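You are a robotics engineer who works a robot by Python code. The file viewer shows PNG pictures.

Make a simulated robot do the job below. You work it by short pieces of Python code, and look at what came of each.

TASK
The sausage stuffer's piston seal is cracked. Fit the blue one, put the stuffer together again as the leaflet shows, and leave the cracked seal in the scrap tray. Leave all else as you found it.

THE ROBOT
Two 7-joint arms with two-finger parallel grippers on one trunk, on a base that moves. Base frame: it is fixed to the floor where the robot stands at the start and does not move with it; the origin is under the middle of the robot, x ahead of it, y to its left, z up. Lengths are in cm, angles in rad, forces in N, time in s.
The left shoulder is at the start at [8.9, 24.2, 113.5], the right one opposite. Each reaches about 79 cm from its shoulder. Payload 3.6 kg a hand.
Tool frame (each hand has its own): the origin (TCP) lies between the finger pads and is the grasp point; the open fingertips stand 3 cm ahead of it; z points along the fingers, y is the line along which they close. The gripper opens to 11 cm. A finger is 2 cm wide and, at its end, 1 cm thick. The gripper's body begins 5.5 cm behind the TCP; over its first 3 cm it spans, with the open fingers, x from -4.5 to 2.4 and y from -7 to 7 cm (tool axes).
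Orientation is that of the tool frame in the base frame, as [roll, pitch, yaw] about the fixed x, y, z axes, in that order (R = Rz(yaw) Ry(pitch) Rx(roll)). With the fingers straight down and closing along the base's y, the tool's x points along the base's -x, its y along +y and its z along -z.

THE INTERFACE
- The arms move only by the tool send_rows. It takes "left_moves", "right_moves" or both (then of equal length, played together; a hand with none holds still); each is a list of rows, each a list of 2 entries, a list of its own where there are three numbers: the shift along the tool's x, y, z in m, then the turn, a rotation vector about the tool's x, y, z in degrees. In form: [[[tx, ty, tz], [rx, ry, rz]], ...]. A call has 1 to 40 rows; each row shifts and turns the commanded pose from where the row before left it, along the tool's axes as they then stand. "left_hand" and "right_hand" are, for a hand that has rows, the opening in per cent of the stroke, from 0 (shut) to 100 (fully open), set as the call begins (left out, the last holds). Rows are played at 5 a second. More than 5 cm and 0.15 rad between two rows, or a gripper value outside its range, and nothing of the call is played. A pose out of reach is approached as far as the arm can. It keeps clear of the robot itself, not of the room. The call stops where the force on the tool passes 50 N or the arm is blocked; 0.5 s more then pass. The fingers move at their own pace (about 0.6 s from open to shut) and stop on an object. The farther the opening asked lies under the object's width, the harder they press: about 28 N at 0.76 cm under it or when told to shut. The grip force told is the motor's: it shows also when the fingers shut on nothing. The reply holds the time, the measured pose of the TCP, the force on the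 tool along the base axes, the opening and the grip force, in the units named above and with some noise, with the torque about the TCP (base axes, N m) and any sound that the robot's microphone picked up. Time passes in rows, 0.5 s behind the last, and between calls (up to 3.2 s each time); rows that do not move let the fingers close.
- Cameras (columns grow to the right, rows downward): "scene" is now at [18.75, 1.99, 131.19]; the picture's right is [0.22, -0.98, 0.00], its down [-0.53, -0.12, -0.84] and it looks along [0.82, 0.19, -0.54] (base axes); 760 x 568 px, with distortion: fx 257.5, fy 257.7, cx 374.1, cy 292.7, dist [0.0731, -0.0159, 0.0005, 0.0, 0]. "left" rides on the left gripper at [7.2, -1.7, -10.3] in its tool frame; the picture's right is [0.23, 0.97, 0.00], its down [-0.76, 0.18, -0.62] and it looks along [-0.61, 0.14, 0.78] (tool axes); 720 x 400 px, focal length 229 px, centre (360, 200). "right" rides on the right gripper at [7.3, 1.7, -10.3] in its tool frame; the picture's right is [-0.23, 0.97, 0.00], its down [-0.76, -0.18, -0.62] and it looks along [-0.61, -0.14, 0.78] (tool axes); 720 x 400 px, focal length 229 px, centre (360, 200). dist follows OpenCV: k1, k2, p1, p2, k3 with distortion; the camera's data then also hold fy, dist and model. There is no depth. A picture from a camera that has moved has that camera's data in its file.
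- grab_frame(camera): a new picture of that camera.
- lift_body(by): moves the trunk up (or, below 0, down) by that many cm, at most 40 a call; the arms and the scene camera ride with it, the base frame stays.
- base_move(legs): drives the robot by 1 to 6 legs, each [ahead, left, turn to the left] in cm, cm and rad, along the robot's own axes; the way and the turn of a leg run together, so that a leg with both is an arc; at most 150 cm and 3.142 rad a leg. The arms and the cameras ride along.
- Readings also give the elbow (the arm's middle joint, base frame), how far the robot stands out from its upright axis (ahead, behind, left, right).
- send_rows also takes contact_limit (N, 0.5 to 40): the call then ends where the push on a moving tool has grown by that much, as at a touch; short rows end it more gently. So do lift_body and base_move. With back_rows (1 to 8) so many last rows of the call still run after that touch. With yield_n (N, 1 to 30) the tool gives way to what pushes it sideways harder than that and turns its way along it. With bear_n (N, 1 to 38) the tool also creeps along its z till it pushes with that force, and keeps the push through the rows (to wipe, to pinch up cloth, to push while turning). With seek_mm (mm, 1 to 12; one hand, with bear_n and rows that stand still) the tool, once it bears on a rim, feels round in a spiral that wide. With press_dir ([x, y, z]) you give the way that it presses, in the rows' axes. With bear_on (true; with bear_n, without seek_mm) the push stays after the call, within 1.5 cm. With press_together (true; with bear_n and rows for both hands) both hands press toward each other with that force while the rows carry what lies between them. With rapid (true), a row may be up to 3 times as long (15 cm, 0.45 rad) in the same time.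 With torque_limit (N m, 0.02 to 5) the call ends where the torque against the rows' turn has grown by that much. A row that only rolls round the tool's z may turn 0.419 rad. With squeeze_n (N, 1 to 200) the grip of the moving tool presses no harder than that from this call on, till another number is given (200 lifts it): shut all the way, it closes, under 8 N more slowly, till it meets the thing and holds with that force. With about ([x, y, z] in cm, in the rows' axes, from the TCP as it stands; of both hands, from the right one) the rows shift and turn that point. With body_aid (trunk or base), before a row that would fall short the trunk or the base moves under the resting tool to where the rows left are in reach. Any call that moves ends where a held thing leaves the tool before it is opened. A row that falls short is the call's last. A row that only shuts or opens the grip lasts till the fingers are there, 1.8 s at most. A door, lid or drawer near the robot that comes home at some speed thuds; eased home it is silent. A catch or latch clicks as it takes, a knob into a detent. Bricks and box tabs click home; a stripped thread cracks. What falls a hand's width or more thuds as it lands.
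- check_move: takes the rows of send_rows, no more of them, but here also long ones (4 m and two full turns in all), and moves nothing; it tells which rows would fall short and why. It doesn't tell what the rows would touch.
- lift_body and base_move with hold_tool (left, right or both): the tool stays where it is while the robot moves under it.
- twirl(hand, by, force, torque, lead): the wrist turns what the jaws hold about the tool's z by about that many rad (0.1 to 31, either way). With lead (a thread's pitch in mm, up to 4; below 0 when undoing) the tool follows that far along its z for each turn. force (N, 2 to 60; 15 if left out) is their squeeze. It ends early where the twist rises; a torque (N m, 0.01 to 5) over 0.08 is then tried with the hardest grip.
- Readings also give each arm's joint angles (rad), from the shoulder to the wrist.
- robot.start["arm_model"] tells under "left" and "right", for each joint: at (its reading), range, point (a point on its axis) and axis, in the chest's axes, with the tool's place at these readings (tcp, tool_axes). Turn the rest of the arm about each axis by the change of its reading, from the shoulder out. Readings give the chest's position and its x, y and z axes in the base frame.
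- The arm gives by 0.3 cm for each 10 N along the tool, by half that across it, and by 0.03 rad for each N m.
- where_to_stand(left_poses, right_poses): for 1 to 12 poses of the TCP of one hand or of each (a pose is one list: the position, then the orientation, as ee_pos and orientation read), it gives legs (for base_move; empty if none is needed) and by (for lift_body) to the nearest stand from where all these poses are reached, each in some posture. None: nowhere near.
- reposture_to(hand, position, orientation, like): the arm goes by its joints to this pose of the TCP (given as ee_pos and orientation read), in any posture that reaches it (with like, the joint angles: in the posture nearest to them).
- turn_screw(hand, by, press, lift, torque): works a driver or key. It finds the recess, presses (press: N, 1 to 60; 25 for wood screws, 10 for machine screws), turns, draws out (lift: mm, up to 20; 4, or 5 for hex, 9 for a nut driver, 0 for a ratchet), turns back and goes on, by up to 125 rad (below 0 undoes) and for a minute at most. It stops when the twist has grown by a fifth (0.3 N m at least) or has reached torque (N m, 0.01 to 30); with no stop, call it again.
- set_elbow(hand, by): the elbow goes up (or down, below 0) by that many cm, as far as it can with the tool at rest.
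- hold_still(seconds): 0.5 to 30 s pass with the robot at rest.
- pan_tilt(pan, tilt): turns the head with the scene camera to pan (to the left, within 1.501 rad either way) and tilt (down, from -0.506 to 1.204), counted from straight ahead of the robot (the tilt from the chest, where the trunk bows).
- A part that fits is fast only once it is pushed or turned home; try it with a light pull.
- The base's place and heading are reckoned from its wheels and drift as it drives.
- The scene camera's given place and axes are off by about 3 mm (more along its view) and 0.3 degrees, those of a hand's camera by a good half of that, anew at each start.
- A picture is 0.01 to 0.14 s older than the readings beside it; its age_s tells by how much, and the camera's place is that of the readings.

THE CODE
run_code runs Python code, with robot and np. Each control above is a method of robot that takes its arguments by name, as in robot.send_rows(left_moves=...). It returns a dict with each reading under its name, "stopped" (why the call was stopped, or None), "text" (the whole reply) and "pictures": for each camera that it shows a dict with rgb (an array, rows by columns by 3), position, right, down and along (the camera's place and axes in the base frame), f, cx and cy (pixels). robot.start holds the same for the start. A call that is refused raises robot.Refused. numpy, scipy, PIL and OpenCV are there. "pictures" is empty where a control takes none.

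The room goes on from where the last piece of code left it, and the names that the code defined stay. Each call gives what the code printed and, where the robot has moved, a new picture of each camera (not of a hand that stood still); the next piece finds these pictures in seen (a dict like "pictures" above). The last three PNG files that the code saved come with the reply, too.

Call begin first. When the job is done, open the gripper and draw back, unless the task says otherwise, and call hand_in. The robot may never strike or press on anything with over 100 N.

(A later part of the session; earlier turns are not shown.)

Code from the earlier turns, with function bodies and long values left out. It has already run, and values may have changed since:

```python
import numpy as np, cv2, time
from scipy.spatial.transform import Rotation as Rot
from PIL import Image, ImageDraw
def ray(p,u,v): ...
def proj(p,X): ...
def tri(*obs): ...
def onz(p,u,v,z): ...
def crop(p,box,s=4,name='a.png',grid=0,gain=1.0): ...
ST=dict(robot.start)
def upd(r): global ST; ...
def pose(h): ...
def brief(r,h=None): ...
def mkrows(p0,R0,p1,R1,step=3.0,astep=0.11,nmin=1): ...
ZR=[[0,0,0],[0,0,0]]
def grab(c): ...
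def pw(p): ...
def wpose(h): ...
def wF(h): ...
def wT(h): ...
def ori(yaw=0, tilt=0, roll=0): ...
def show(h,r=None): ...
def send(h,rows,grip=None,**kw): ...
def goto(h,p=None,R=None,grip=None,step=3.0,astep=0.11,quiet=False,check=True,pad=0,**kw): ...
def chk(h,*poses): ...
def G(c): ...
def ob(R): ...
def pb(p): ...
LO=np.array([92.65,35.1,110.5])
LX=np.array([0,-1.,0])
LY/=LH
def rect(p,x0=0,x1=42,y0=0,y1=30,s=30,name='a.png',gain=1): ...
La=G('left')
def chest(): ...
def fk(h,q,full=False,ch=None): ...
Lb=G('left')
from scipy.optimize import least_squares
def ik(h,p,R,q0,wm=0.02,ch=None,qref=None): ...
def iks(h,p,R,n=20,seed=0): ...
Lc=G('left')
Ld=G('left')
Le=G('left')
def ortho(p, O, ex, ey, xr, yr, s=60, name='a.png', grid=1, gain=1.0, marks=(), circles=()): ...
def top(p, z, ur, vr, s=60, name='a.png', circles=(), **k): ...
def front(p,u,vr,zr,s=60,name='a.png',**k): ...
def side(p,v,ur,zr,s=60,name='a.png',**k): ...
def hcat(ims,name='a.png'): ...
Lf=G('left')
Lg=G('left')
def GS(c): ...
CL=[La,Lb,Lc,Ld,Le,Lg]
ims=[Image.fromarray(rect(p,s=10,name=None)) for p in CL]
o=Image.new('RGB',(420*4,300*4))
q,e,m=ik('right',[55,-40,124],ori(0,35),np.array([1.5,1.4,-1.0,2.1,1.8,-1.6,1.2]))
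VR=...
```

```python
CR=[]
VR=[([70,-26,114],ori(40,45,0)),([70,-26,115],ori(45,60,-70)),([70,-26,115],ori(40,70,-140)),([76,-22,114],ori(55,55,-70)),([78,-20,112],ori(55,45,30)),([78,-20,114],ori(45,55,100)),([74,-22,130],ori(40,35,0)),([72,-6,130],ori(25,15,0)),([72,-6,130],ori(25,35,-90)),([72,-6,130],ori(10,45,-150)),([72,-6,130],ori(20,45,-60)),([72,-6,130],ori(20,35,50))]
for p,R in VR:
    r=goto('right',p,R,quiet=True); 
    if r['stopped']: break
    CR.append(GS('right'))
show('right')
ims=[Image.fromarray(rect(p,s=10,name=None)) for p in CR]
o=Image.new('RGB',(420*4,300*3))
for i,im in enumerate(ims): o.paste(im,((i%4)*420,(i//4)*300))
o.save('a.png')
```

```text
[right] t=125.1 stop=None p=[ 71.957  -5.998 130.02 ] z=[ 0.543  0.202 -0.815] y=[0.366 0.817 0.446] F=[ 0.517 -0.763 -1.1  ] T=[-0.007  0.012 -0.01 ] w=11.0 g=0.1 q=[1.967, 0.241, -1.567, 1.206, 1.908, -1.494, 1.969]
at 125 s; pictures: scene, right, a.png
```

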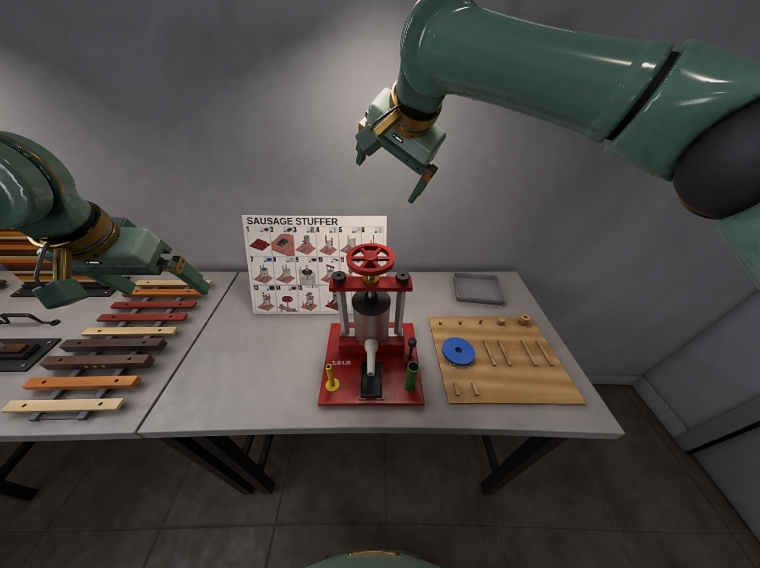

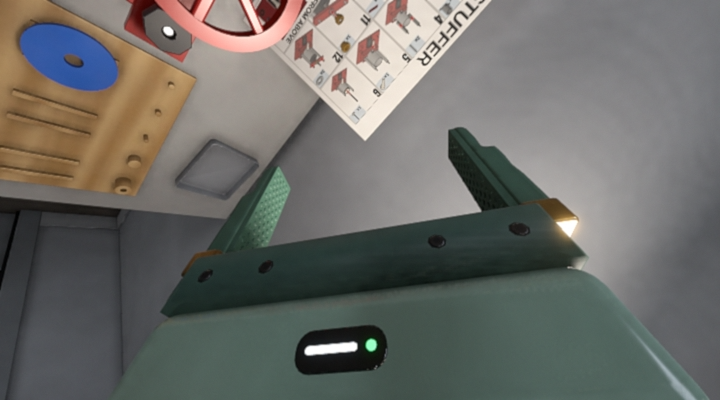

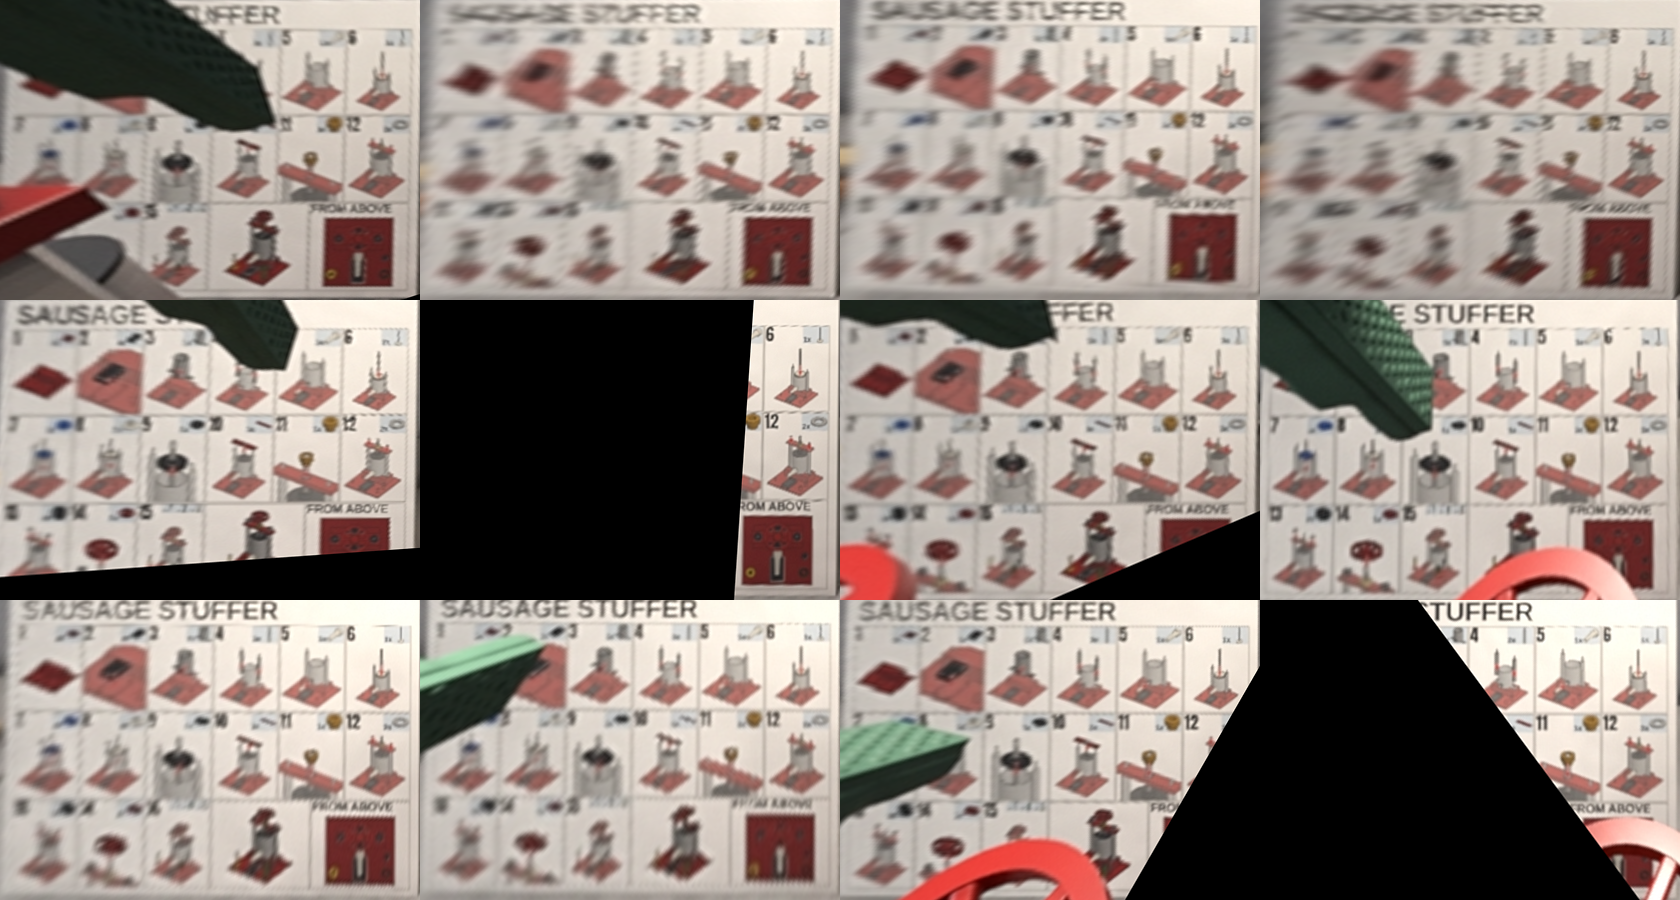

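```python
goto('right',[60,-28,124],ori(10,25,0),quiet=True)
SC=20
def gray(im): return cv2.GaussianBlur(im.astype(np.float32).mean(2),(0,0),2.0)
def track(p,refs):
    g=gray(rect(p,-2,44,-2,32,SC,name=None)); out={}
    for k,(x,y,T) in enumerate(refs):
        hw=T.shape[0]//2;m=22;cx=int(round((x+2)*SC));cy=int(round((y+2)*SC))
        W=g[cy-hw-m:cy+hw+m+1,cx-hw-m:cx+hw+m+1]
        if W.shape!=(2*(hw+m)+1,)*2: continue
        c=cv2.matchTemplate(W,T,cv2.TM_CCOEFF_NORMED);j,i=np.unravel_index(np.argmax(c),c.shape)
        if c[j,i]<0.88 or i in(0,2*m) or j in(0,2*m): continue
        dx=.5*(c[j,i-1]-c[j,i+1])/(c[j,i-1]-2*c[j,i]+c[j,i+1]);dy=.5*(c[j-1,i]-c[j+1,i])/(c[j-1,i]-2*c[j,i]+c[j+1,i])
        xx=x+(i+dx-m)/SC;yy=y+(j+dy-m)/SC
        out[k]=proj(p,LO+xx*LX+yy*LY)
    return out
gref=gray(rect(CL[9],-2,44,-2,32,SC,name=None))
pts=[(2.3,8),(8.7,7.5),(10.5,9),(17.5,8.5),(24.3,9),(31,9),(38,9.2),(4,15.8),(11,17),(17.3,16),(24.3,16),(31,16),(38,16.5),(4,25.5),(10.3,24.8),(26.3,25),(26,22.5),(33.5,22.5),(38.5,22.5),(33.5,27),(38.5,27),(7,13),(14,13),(20.5,13),(27.5,13),(34,13),(7,21.5),(13.5,21.5),(1.9,13),(1.9,21.7),(14,5),(20.5,5)]
refs=[]
for x,y in pts:
    cx=int(round((x+2)*SC));cy=int(round((y+2)*SC));hw=36
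    refs.append((cx/SC-2,cy/SC-2,gref[cy-hw:cy+hw+1,cx-hw:cx+hw+1].copy()))
views=[('left',p) for p in CL]+[('right',p) for p in CR]
OBS=[track(p,refs) for h,p in views]; print([len(o) for o in OBS])
def corr(p,d):
    q=dict(p);M=np.stack([p['right'],p['down'],p['along']],1)
    q['position']=p['position']+M@d[:3]; M2=M@Rot.from_rotvec(np.radians(d[3:6])).as_matrix()
    q['right'],q['down'],q['along']=M2[:,0],M2[:,1],M2[:,2]
    if len(d)>6: q['f']=p['f']*(1+d[6]/100)
    q['cx']=p['cx']+PPO;q['cy']=p['cy']+PPO
    return q
LN=np.cross(LX,LY)
def resid(x,nf=0):
    dl,dr=x[:7].copy(),x[7:14].copy();pl=x[14:17];ab=x[17:].reshape(-1,2)
    if not nf: dl[6]=dr[6]=0
    X=LO+ab[:,:1]*LX+ab[:,1:]*LY+(pl[0]+pl[1]*(ab[:,:1]-21)/20+pl[2]*(ab[:,1:]-15)/15)*LN
    out=[]
    for (h,p),o in zip(views,OBS):
        if not o: continue
        ks=list(o);out.append((np.atleast_2d(proj(corr(p,dl if h=='left' else dr),X[ks]))-np.array([o[k] for k in ks])).ravel())
    return out
for PPO in(0,-0.5):
  for nf in(0,1):
    x0=np.concatenate([np.zeros(17),np.array([r[:2] for r in refs]).ravel()])
    s=least_squares(lambda x:np.concatenate(resid(x,nf)+[1e-3*(x-x0)]),x0,loss='soft_l1',f_scale=0.3)
    rr=resid(s.x,nf)
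    print(PPO,nf,'L',s.x[:7],'R',s.x[7:14],'pl',s.x[14:17],'cost',s.cost)
    print([round(float(np.sqrt(np.mean(r**2))),2) for r in rr])
```

```text
[23, 18, 15, 14, 28, 11, 27, 17, 25, 32, 25, 22, 18, 22, 18, 18, 15, 14, 26, 4, 24, 23, 29, 25, 20, 5]
0 0 L [-0.201 -0.095  0.235 -0.337  0.109 -0.094 -0.   ] R [-0.01  -0.055 -0.281 -0.406  0.14  -0.422  0.   ] pl [ 0.092  0.085 -0.302] cost 65.4092328017295
[0.31, 0.62, 0.32, 0.44, 0.3, 1.3, 0.41, 0.65, 0.48, 0.31, 0.35, 0.28, 0.38, 0.27, 0.23, 0.62, 0.53, 0.59, 0.78, 0.32, 0.63, 0.23, 0.48, 0.28, 0.58, 0.55]
0 1 L [-0.214 -0.068  0.133 -0.277  0.133 -0.084  0.458] R [-0.018 -0.079 -0.243 -0.437  0.151 -0.424 -0.103] pl [ 0.088  0.099 -0.286] cost 64.4727000257897
[0.28, 0.63, 0.26, 0.4, 0.31, 1.31, 0.35, 0.64, 0.47, 0.3, 0.37, 0.25, 0.38, 0.3, 0.23, 0.63, 0.52, 0.6, 0.76, 0.32, 0.63, 0.23, 0.49, 0.29, 0.6, 0.56]
-0.5 0 L [-0.245 -0.104  0.252 -0.233  0.076 -0.097  0.   ] R [-0.008 -0.049 -0.243 -0.268  0.024 -0.436 -0.   ] pl [ 0.096  0.067 -0.305] cost 64.28448310042542
[0.28, 0.61, 0.29, 0.46, 0.26, 1.28, 0.45, 0.64, 0.46, 0.32, 0.36, 0.32, 0.36, 0.24, 0.25, 0.6, 0.57, 0.57, 0.76, 0.32, 0.63, 0.23, 0.48, 0.3, 0.58, 0.48]
-0.5 1 L [-0.258 -0.081  0.163 -0.18   0.1   -0.086  0.409] R [-0.01  -0.086 -0.163 -0.314  0.025 -0.436 -0.222] pl [ 0.094  0.079 -0.292] cost 63.41066925258329
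[0.26, 0.63, 0.26, 0.42, 0.25, 1.27, 0.39, 0.63, 0.46, 0.3, 0.39, 0.28, 0.36, 0.27, 0.25, 0.6, 0.56, 0.58, 0.74, 0.32, 0.63, 0.24, 0.48, 0.31, 0.59, 0.48]
at 127 s; pictures: scene, right
```

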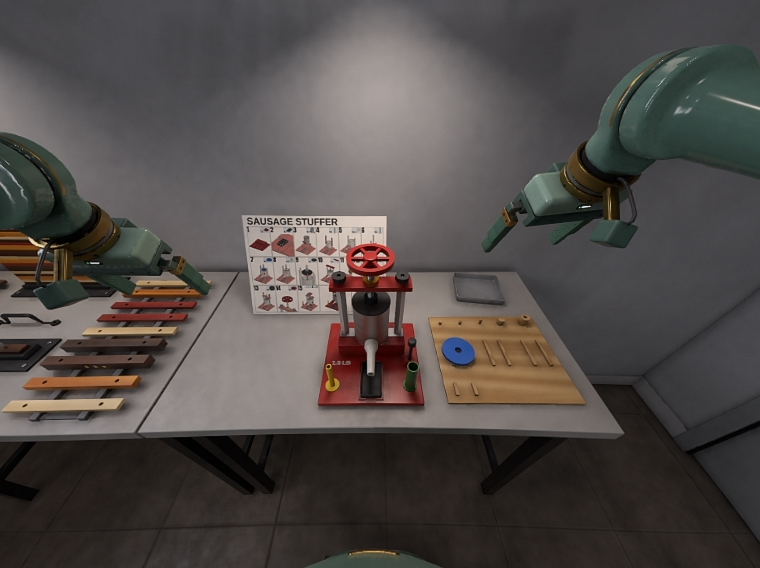

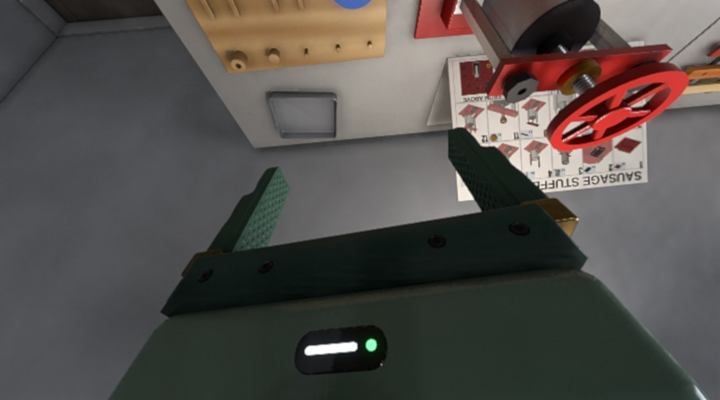

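```python
PPO=-0.5
views_all,OBS_all=views,OBS
views,OBS=views_all[6:],OBS_all[6:]
s=least_squares(lambda x:np.concatenate(resid(x,0)+[1e-3*(x-x0)]),x0,loss='soft_l1',f_scale=0.3)
print('L',s.x[:7],'R',s.x[7:14],'pl',s.x[14:17],[round(float(np.sqrt(np.mean(r**2))),2) for r in resid(s.x,0)])
CAL={'left':s.x[:6].copy(),'right':s.x[7:13].copy()}
def G(c):
    p=pw(grab(c))
    if c in CAL:
        p=corr(p,CAL[c]); p['tool']=wpose(c)
    return p
goto('right',[46,-12,118],ori(90,0,0),grip=25)
goto('left',[42,14,122],ori(-40,50,0),quiet=True)
goto('left',[44,2,119],ori(-75,75,0))
F1=GS('left')
pr,Rr=wpose('right')
ortho(F1,pr,Rr[:,1],-Rr[:,2],(-5,5),(-4,7),90,'a.png',gain=1.5)
```

```text
L [-0.318 -0.042  0.258 -0.123  0.239 -0.195 -0.   ] R [-0.042 -0.007 -0.264 -0.256  0.068 -0.455 -0.   ] pl [ 0.044  0.075 -0.296] [0.21, 0.58, 0.48, 0.23, 0.5, 0.19, 0.38, 0.5, 0.28, 0.51, 0.62, 0.49, 0.6, 0.29, 0.55, 0.16, 0.49, 0.26, 0.57, 0.56]
[right] t=130.5 stop=None p=[ 46.063 -11.822 117.97 ] z=[-0.007 -0.008 -1.   ] y=[-1.     0.003  0.007] F=[ 0.623  0.763 -0.9  ] T=[-0.033  0.03  -0.01 ] w=2.77 g=0.1 q=[1.873, 0.527, -1.536, 2.049, 2.47, -1.977, 0.613]
    right joints allow a turn about the tool's z of : [3.316, -4.189]
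[left] t=132.3 stop=None p=[ 47.571  21.283 120.51 ] z=[ 0.547 -0.289 -0.786] y=[ 0.408  0.911 -0.052] F=[ 0.21  -0.369 -0.2  ] T=[-0.012 -0.007  0.   ] w=11.02 g=0.0 q=[1.62, 1.382, -1.229, 2.51, 1.836, -1.466, 1.203]
    left hand out of reach, approached as far as the arm can : row 1 (row 1: joint 4 at its end (1 is at the shoulder); short by 1.6 cm and 0.087 rad)
    left joints allow a turn about the tool's z of : [4.189, -1.745]
   err [ 3.571 19.283  1.51 ] 61.4
at 133 s; pictures: scene, right, left, a.png
```

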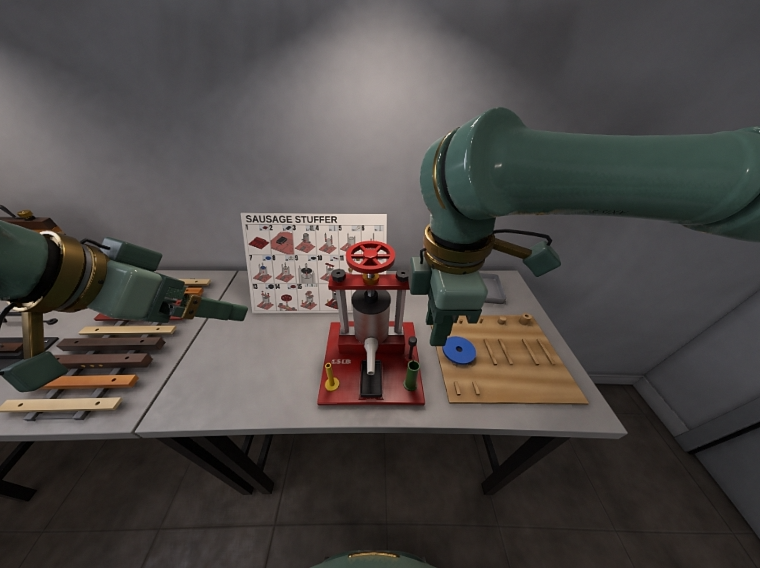

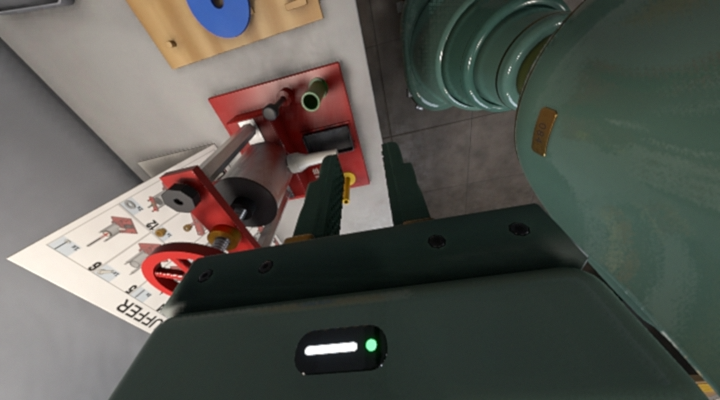

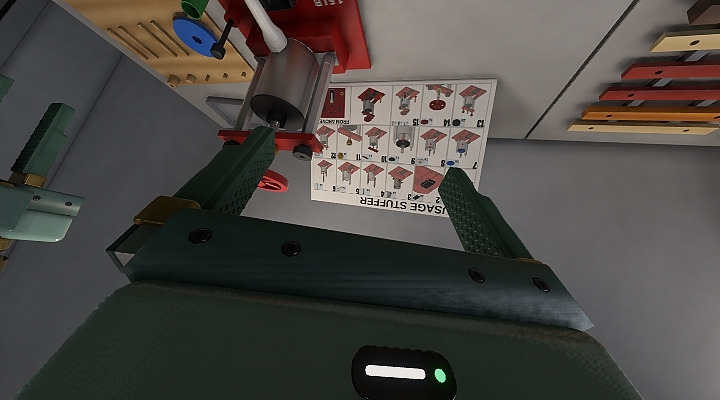

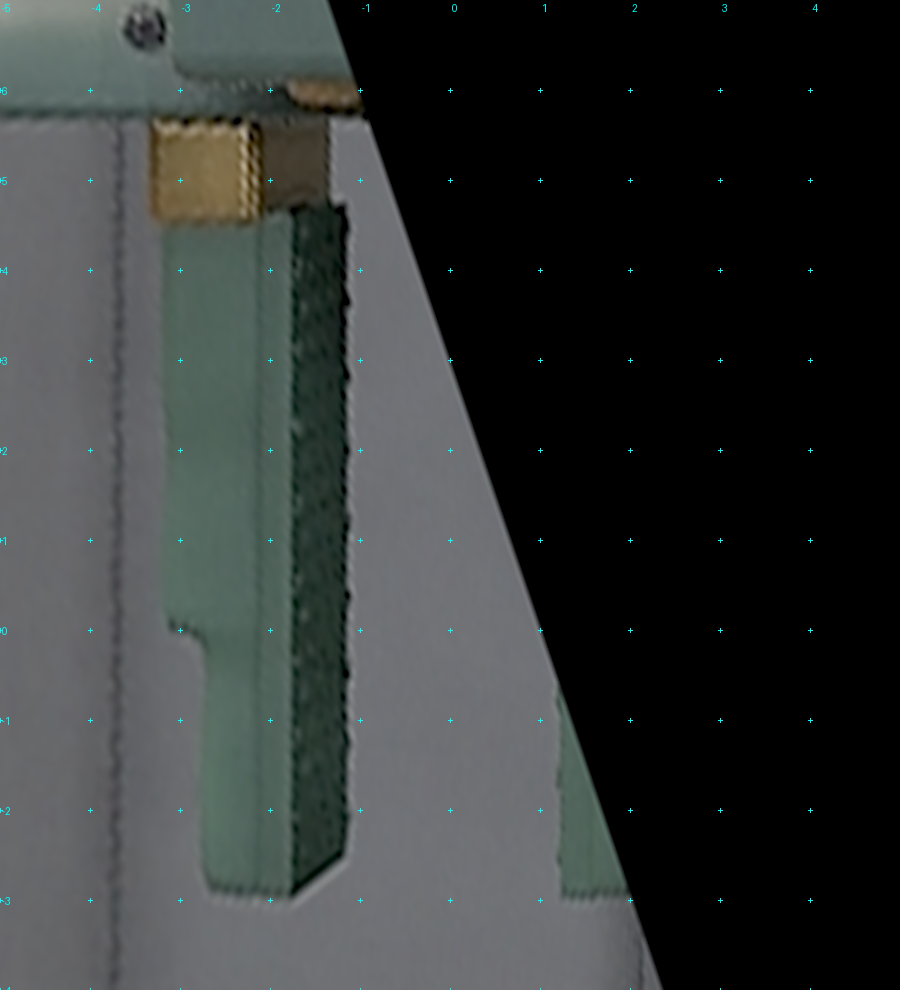

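```python
def short(r): return any('out of reach' in k for k in r)
goto('right',[50,-30,118],ori(45,10,0),grip=100)
goto('left',[54,26,120],ori(-20,20,0))
r=upd(robot.base_move(legs=[[8,0,0]],contact_limit=10)); print(r['stopped'],r['robot x, y, heading'],r['stands out'],chest()[0],[k for k in r if k not in robot.start])
r=upd(robot.lift_body(by=-4)); print(r['stopped'],r['stands out'],chest()[0])
r=upd(robot.pan_tilt(pan=0.0,tilt=0.8))
```

```text
[right] t=135.1 stop=None p=[ 50.035 -30.315 117.74 ] z=[ 0.125  0.125 -0.984] y=[-0.71   0.704 -0.001] F=[-0.289  0.079  0.2  ] T=[ 0.004 -0.022 -0.06 ] w=11.0 g=0.1 q=[1.861, 1.157, -1.548, 2.122, 2.321, -1.864, 0.777]
    right joints allow a turn about the tool's z of : [2.618, -4.363]
   err [ 0.035 -0.315 -0.26 ] 0.31
[left] t=136.2 stop=None p=[ 54.224  25.974 120.08 ] z=[ 0.316 -0.119 -0.941] y=[ 0.349  0.937 -0.001] F=[-0.605  0.062 -0.4  ] T=[-0.003 -0.01  -0.03 ] w=11.02 g=0.0 q=[1.698, 1.173, -1.311, 2.08, 2.152, -1.862, 1.15]
    left joints allow a turn about the tool's z of : [4.712, -1.92]
None [17.79, 1.6, 0.265] [48.2, 32.5, 58.8, 58.1] [ 20.724  -2.994 128.82 ] []
None [48.0, 32.5, 59.1, 58.6] [ 21.412  -2.944 125.   ]
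at 140 s; pictures: scene, right, left
```

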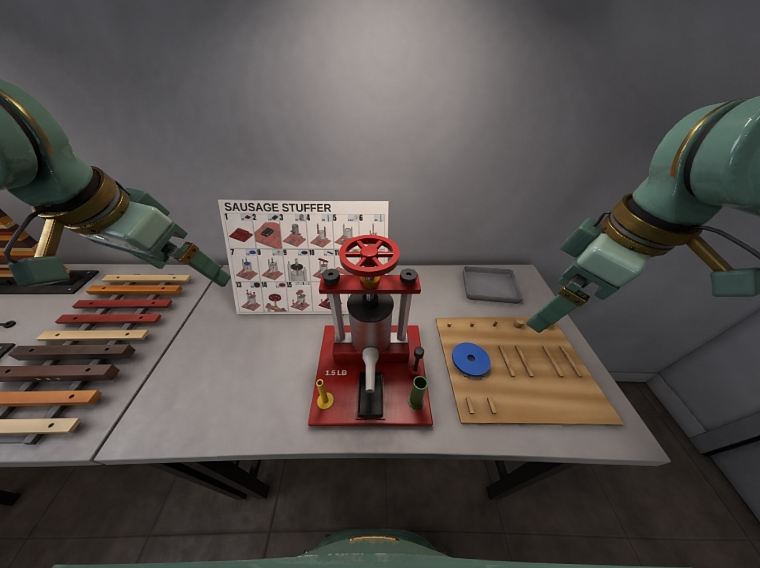

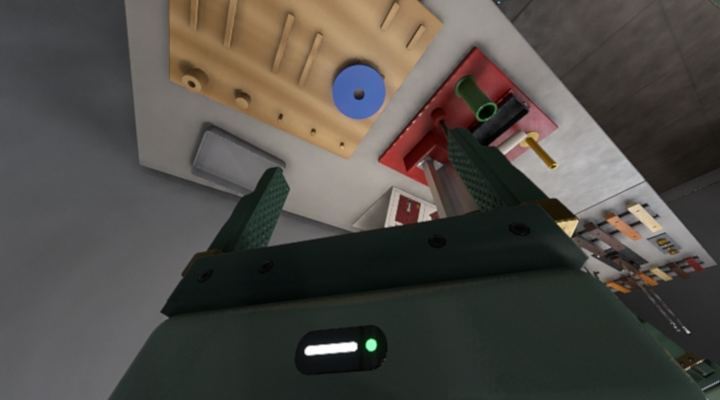

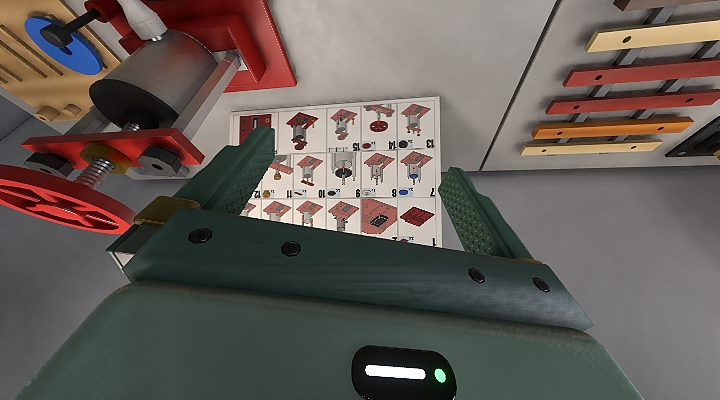

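```python
_goto=goto
def goto(h,p=None,R=None,**k):
    r=_goto(h,p,R,**k)
    if short(r) and k.get('quiet'): show(h,r)
    return r
def go(h,p=None,R=None,**k):
    k.setdefault('quiet',True)
    r=goto(h,p,R,**k)
    if r['stopped'] or short(r): raise RuntimeError('move ended early: %s'%r['stopped'])
    return r
def hs(t=0.6): return upd(robot.hold_still(seconds=t))
go('right',[62,-34,104],ori(0,15))
show('right');hs();show('right');hs(1.5);show('right')
send('right',[ZR]);show('right')
B1=G('right')
go('right',[71,-31,95],ori(0,25)); B2=GS('right')
go('right',[71,-43,95],ori(0,25)); B3=GS('right')
show('right')
top(B1,85.0,(50,79),(-55,-18),30,'a.png',grid=2)
hcat([front(B2,74.5,(-37,-20),(83,89),75,None)],'b.png')
hcat([front(B3,74.5,(-51,-34),(83,89),75,None)],'c.png')
```

```text
[right] t=142.6 stop=None p=[ 61.894 -34.109 104.   ] z=[ 0.258  0.002 -0.966] y=[-0.     1.     0.003] F=[ 0.597  0.666 -0.4  ] T=[-0.018 -0.026 -0.04 ] w=11.0 g=0.0 q=[1.497, 1.199, -1.456, 2.126, 1.799, -1.686, 1.449]
[right] t=143.2 stop=None p=[ 61.897 -34.099 104.01 ] z=[ 0.258  0.003 -0.966] y=[-0.002  1.     0.003] F=[ 0.465  0.184 -0.3  ] T=[-0.009  0.044 -0.01 ] w=11.0 g=0.1 q=[1.497, 1.199, -1.456, 2.126, 1.799, -1.686, 1.447]
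[right] t=144.7 stop=None p=[ 61.897 -34.099 104.01 ] z=[ 0.258  0.003 -0.966] y=[-0.002  1.     0.003] F=[-0.649  0.281 -0.3  ] T=[ 0.003  0.01  -0.03 ] w=11.0 g=0.1 q=[1.497, 1.199, -1.456, 2.126, 1.799, -1.686, 1.447]
[right] t=145.0 stop=None p=[ 61.897 -34.099 104.01 ] z=[ 0.258  0.003 -0.966] y=[-0.002  1.     0.003] F=[-0.14   0.246  0.6  ] T=[-0.024  0.027 -0.01 ] w=11.0 g=0.1 q=[1.497, 1.199, -1.456, 2.126, 1.799, -1.686, 1.447]
[right] t=149.2 stop=None p=[ 70.956 -42.974  94.89 ] z=[ 0.429 -0.002 -0.903] y=[ 0.001  1.    -0.001] F=[-0.281 -0.649  0.6  ] T=[-0.027 -0.024  0.04 ] w=11.0 g=0.1 q=[1.264, 1.164, -1.447, 1.691, 1.422, -1.143, 0.96]
at 149 s; pictures: scene, right, a.png, b.png, c.png
```

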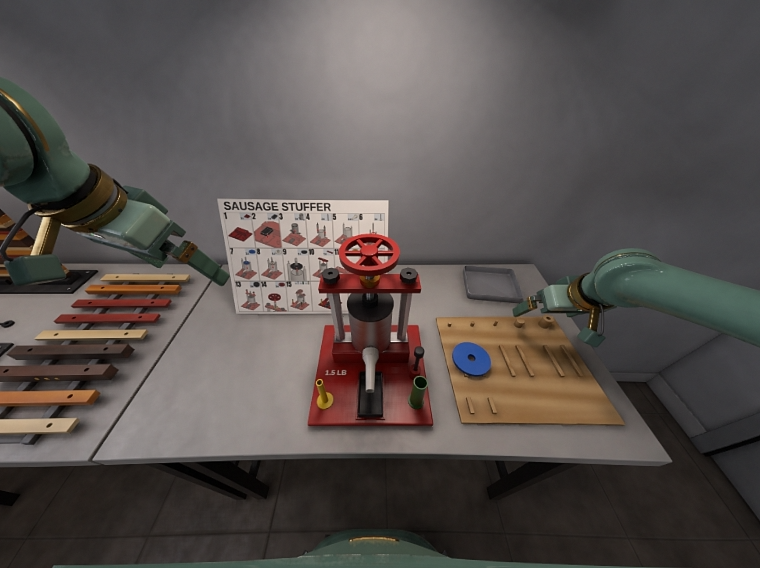

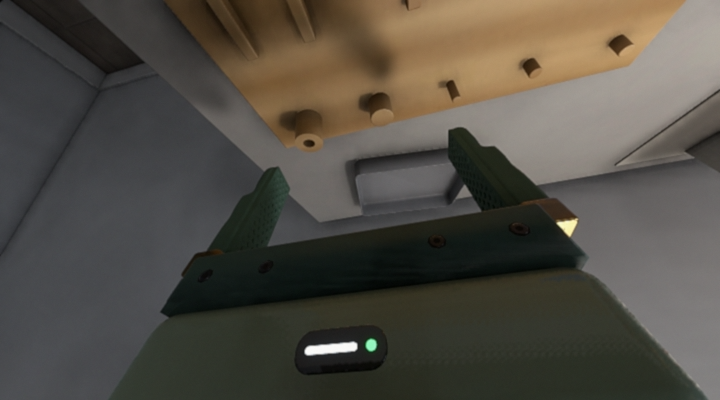

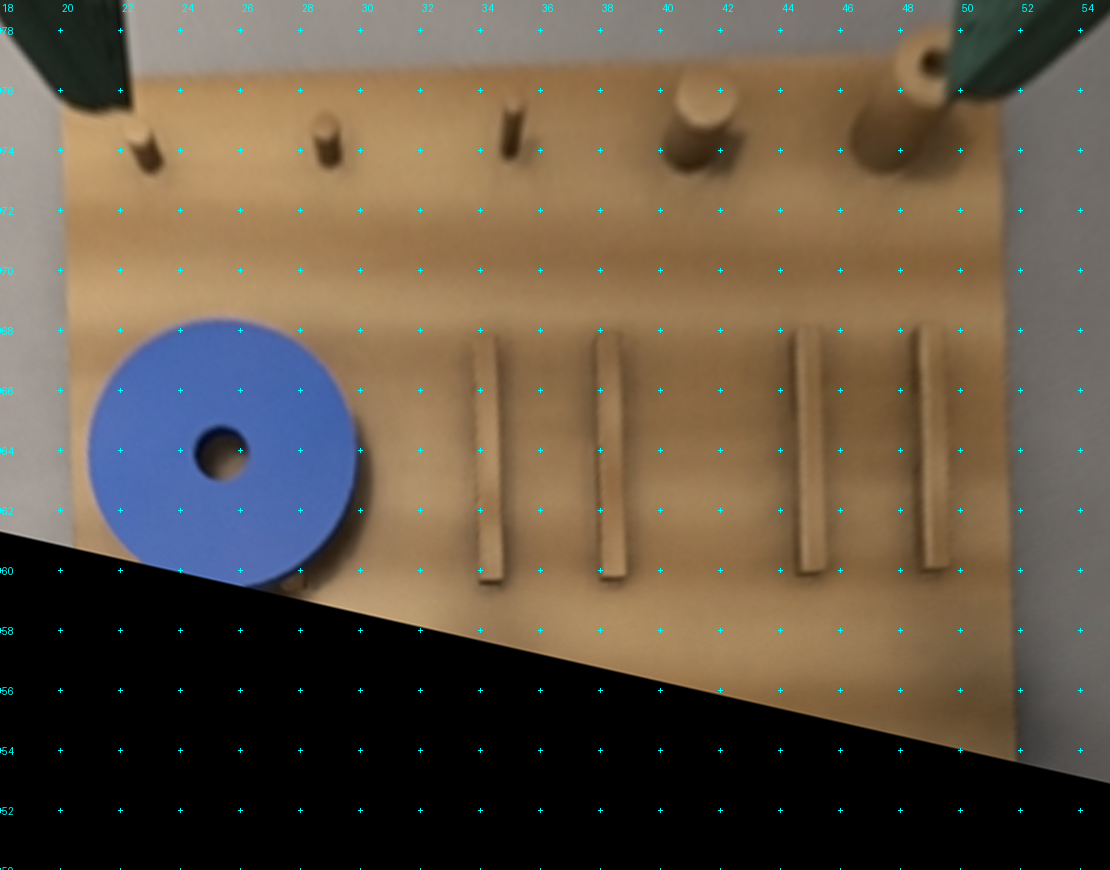

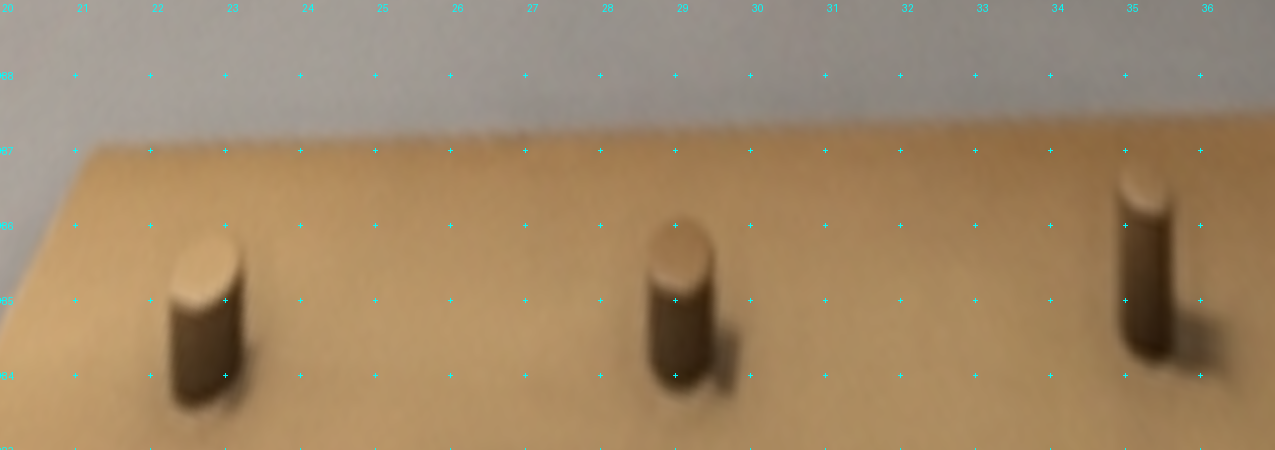

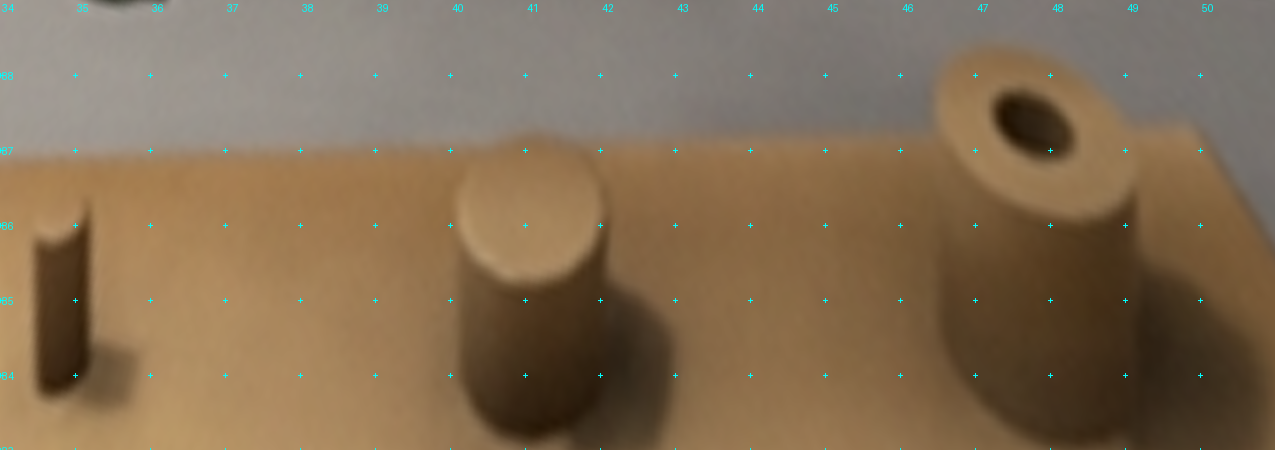

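```python
go('right',[64,-34,112],ori(20,15))
go('left',[60,20,126],ori(-45,10))
go('left',[66,3,123],ori(-60,0)); T1=GS('left')
go('left',[64,-2,123],ori(0,0)); T2=GS('left')
show('left')
go('left',[60,22,126],ori(-45,10))
go('right',[62,-24,126],ori(45,10))
go('right',[66,-7,123],ori(75,0)); T3=GS('right')
hcat([top(T,115.0,(60,73),(-9,4),35,None) for T in(T1,T2,T3)],'a.png')
hcat([top(T,110.0,(62,71),(-13,8),30,None) for T in(T1,T3)],'b.png')
```

```text
[left] t=158.2 stop=None p=[ 63.869  -2.023 122.91 ] z=[-0.001  0.003 -1.   ] y=[0.004 1.    0.003] F=[-0.894  0.141 -0.3  ] T=[-0.032 -0.002  0.   ] w=11.02 g=0.0 q=[2.143, 0.183, -1.672, 1.407, 2.698, -2.012, 1.881]
at 165 s; pictures: scene, right, left, a.png, b.png
```

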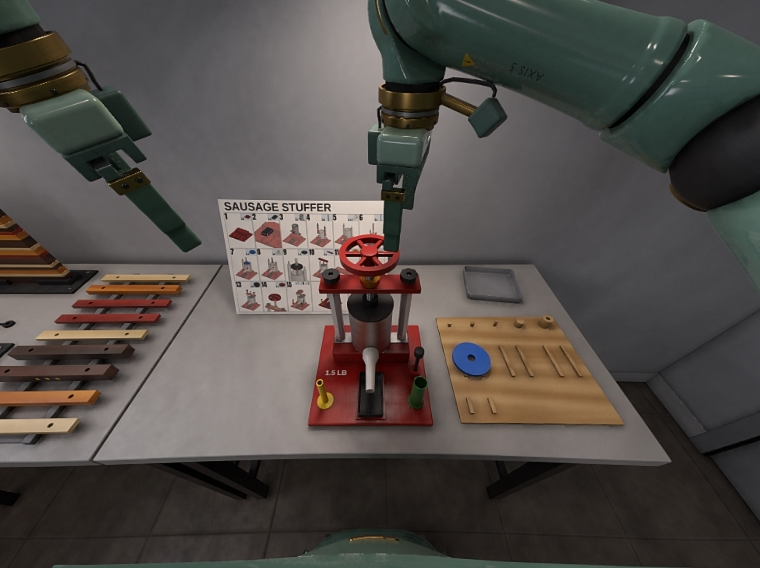

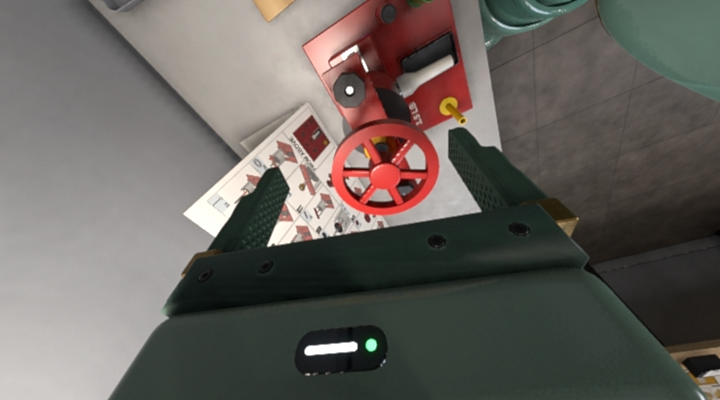

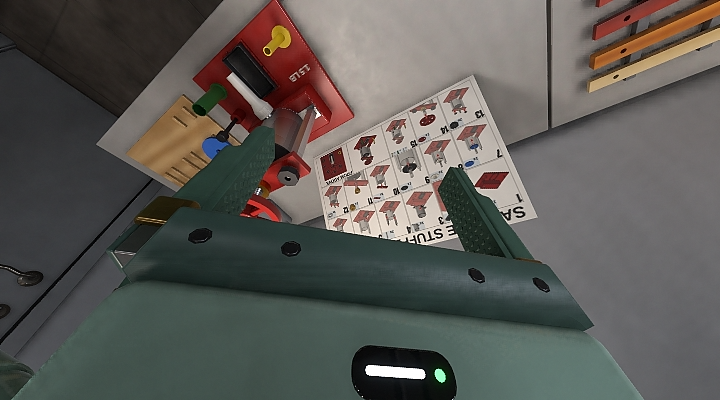

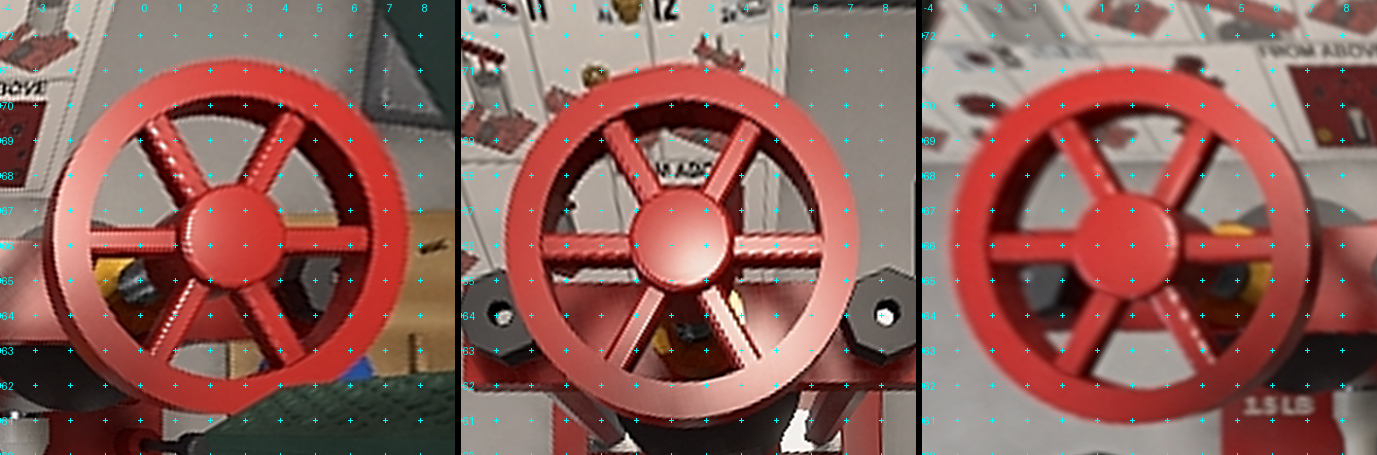

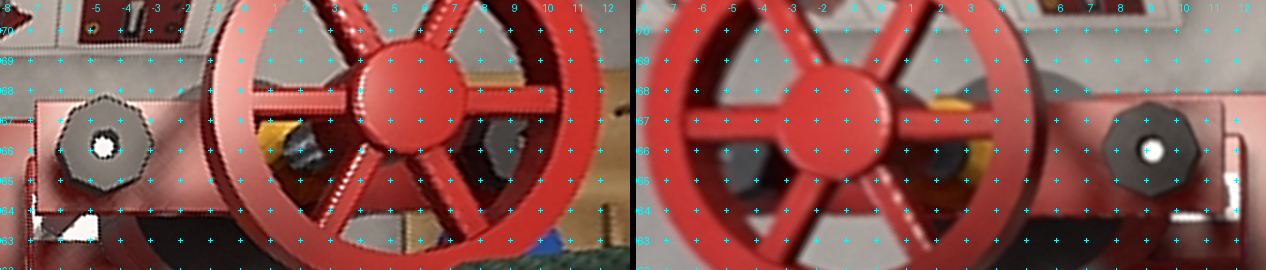

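```python
def rel(h,d,rv=(0,0,0),n=None,grip=None,step=1.0,pad=0,**kw):
    # d: shift in W (cm), rv: rotation vector in W (deg)
    p0,R0=wpose(h);d=np.array(d,float)
    R1=Rot.from_rotvec(np.radians(np.array(rv,float))).as_matrix()@R0
    rows=mkrows(p0,R0,p0+d,R1,step,0.1,n or 1)+[ZR]*pad
    return send(h,rows,grip,**kw)
def fine(h,p,R,tol=0.025,atol=0.15,it=5,verbose=False):
    p=np.array(p,float)
    for i in range(it):
        p1,R1=wpose(h);e=p-p1;ea=np.degrees(Rot.from_matrix(R@R1.T).as_rotvec())
        if verbose: print('  fine',e,ea)
        if np.linalg.norm(e)<tol and np.linalg.norm(ea)<atol: return
        r=rel(h,e,ea,pad=1)
        if r['stopped'] or short(r): show(h,r); raise RuntimeError('fine ended early')
    p1,R1=wpose(h); print('  fine left',p-p1,np.degrees(Rot.from_matrix(R@R1.T).as_rotvec()))
def force(h,t=1.0):
    r=hs(t); return wF(h),wT(h)
def grip(h,pc,n=3,**kw):
    r=send(h,[ZR]*n,pc,**kw); return r
go('right',[60,-26,122],ori(50,30))
go('right',[60,-19,114],ori(65,62))
WC=np.array([66.05,-2.25])
RWH=ori(-90,0)
go('left',[*WC,124],RWH); fine('left',[*WC,120],RWH,verbose=True)
T4=GS('left'); show('left'); print(force('left')); print(ST['text'])
top(T4,115.4,(59,73),(-9,5),60,'a.png',circles=[(*WC,5.0),(*WC,1.5)])
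```

```text
fine [ 0.151  0.276 -3.88 ] [-0.115  0.149  0.046]
  fine [-0.051 -0.197 -0.23 ] [-0.115  0.149  0.046]
  fine [0.002 0.11  0.06 ] [-0.058 -0.435  0.103]
  fine [ 0.063 -0.239  0.03 ] [0.458 0.033 0.16 ]
  fine [0.147 0.07  0.05 ] [0.057 0.034 0.16 ]
  fine left [-0.107 -0.026 -0.12 ] [-0.057  0.034 -0.413]
[left] t=175.6 stop=None p=[ 66.148  -2.221 120.12 ] z=[ 0.001  0.001 -1.   ] y=[1.    0.007 0.001] F=[ 0.798 -0.115  0.5  ] T=[-0.012 -0.007  0.   ] w=11.02 g=0.0 q=[1.831, 0.143, -1.321, 1.339, 2.569, -2.386, 0.569]
(array([-0.123, -0.07 , -0.6  ]), array([-0.031,  0.039,  0.02 ]))
t: 176.6
left_ee_pos: [64.39, 15.31, 120.12]
left_orientation: [3.141, -0.001, 1.845]
left_contact_force: [-0.1, -0.1, -0.6]
left_mean force: [0.05, -0.02, 0.05]
left_wrist_torque: [-0.04, 0.03, 0.02]
left_gripper_width: 11.02
left_finger_force: 0.1
left_joint angles: [1.831, 0.143, -1.321, 1.339, 2.569, -2.386, 0.569]
left_elbow: [46.44, 36.22, 130.48]
right_ee_pos: [63.13, -2.49, 114.06]
right_orientation: [3.136, 1.083, -1.75]
right_contact_force: [0.2, -0.3, -0.8]
right_mean force: [0.1, -0.3, 0.05]
right_wrist_torque: [0.0, 0.03, -0.05]
right_gripper_width: 11.0
right_finger_force: 0.0
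right_joint angles: [0.977, 1.222, -0.848, 2.276, 1.894, -0.81, -0.056]
right_elbow: [47.99, -44.73, 118.16]
trunk travel left (down, up): [-36.1, 40.2]
robot x, y, heading: [17.78, 1.6, 0.265]
stands out: [55.2, 32.5, 32.7, 60.1]
chest position: [21.63, 2.75, 124.89]
chest axes: [[0.9607, 0.2597, -0.0983], [-0.261, 0.9654, 0.0002], [0.095, 0.0255, 0.9952]]
head pan, tilt: [0.0, 0.798]
at 177 s; pictures: scene, right, left, a.png
```

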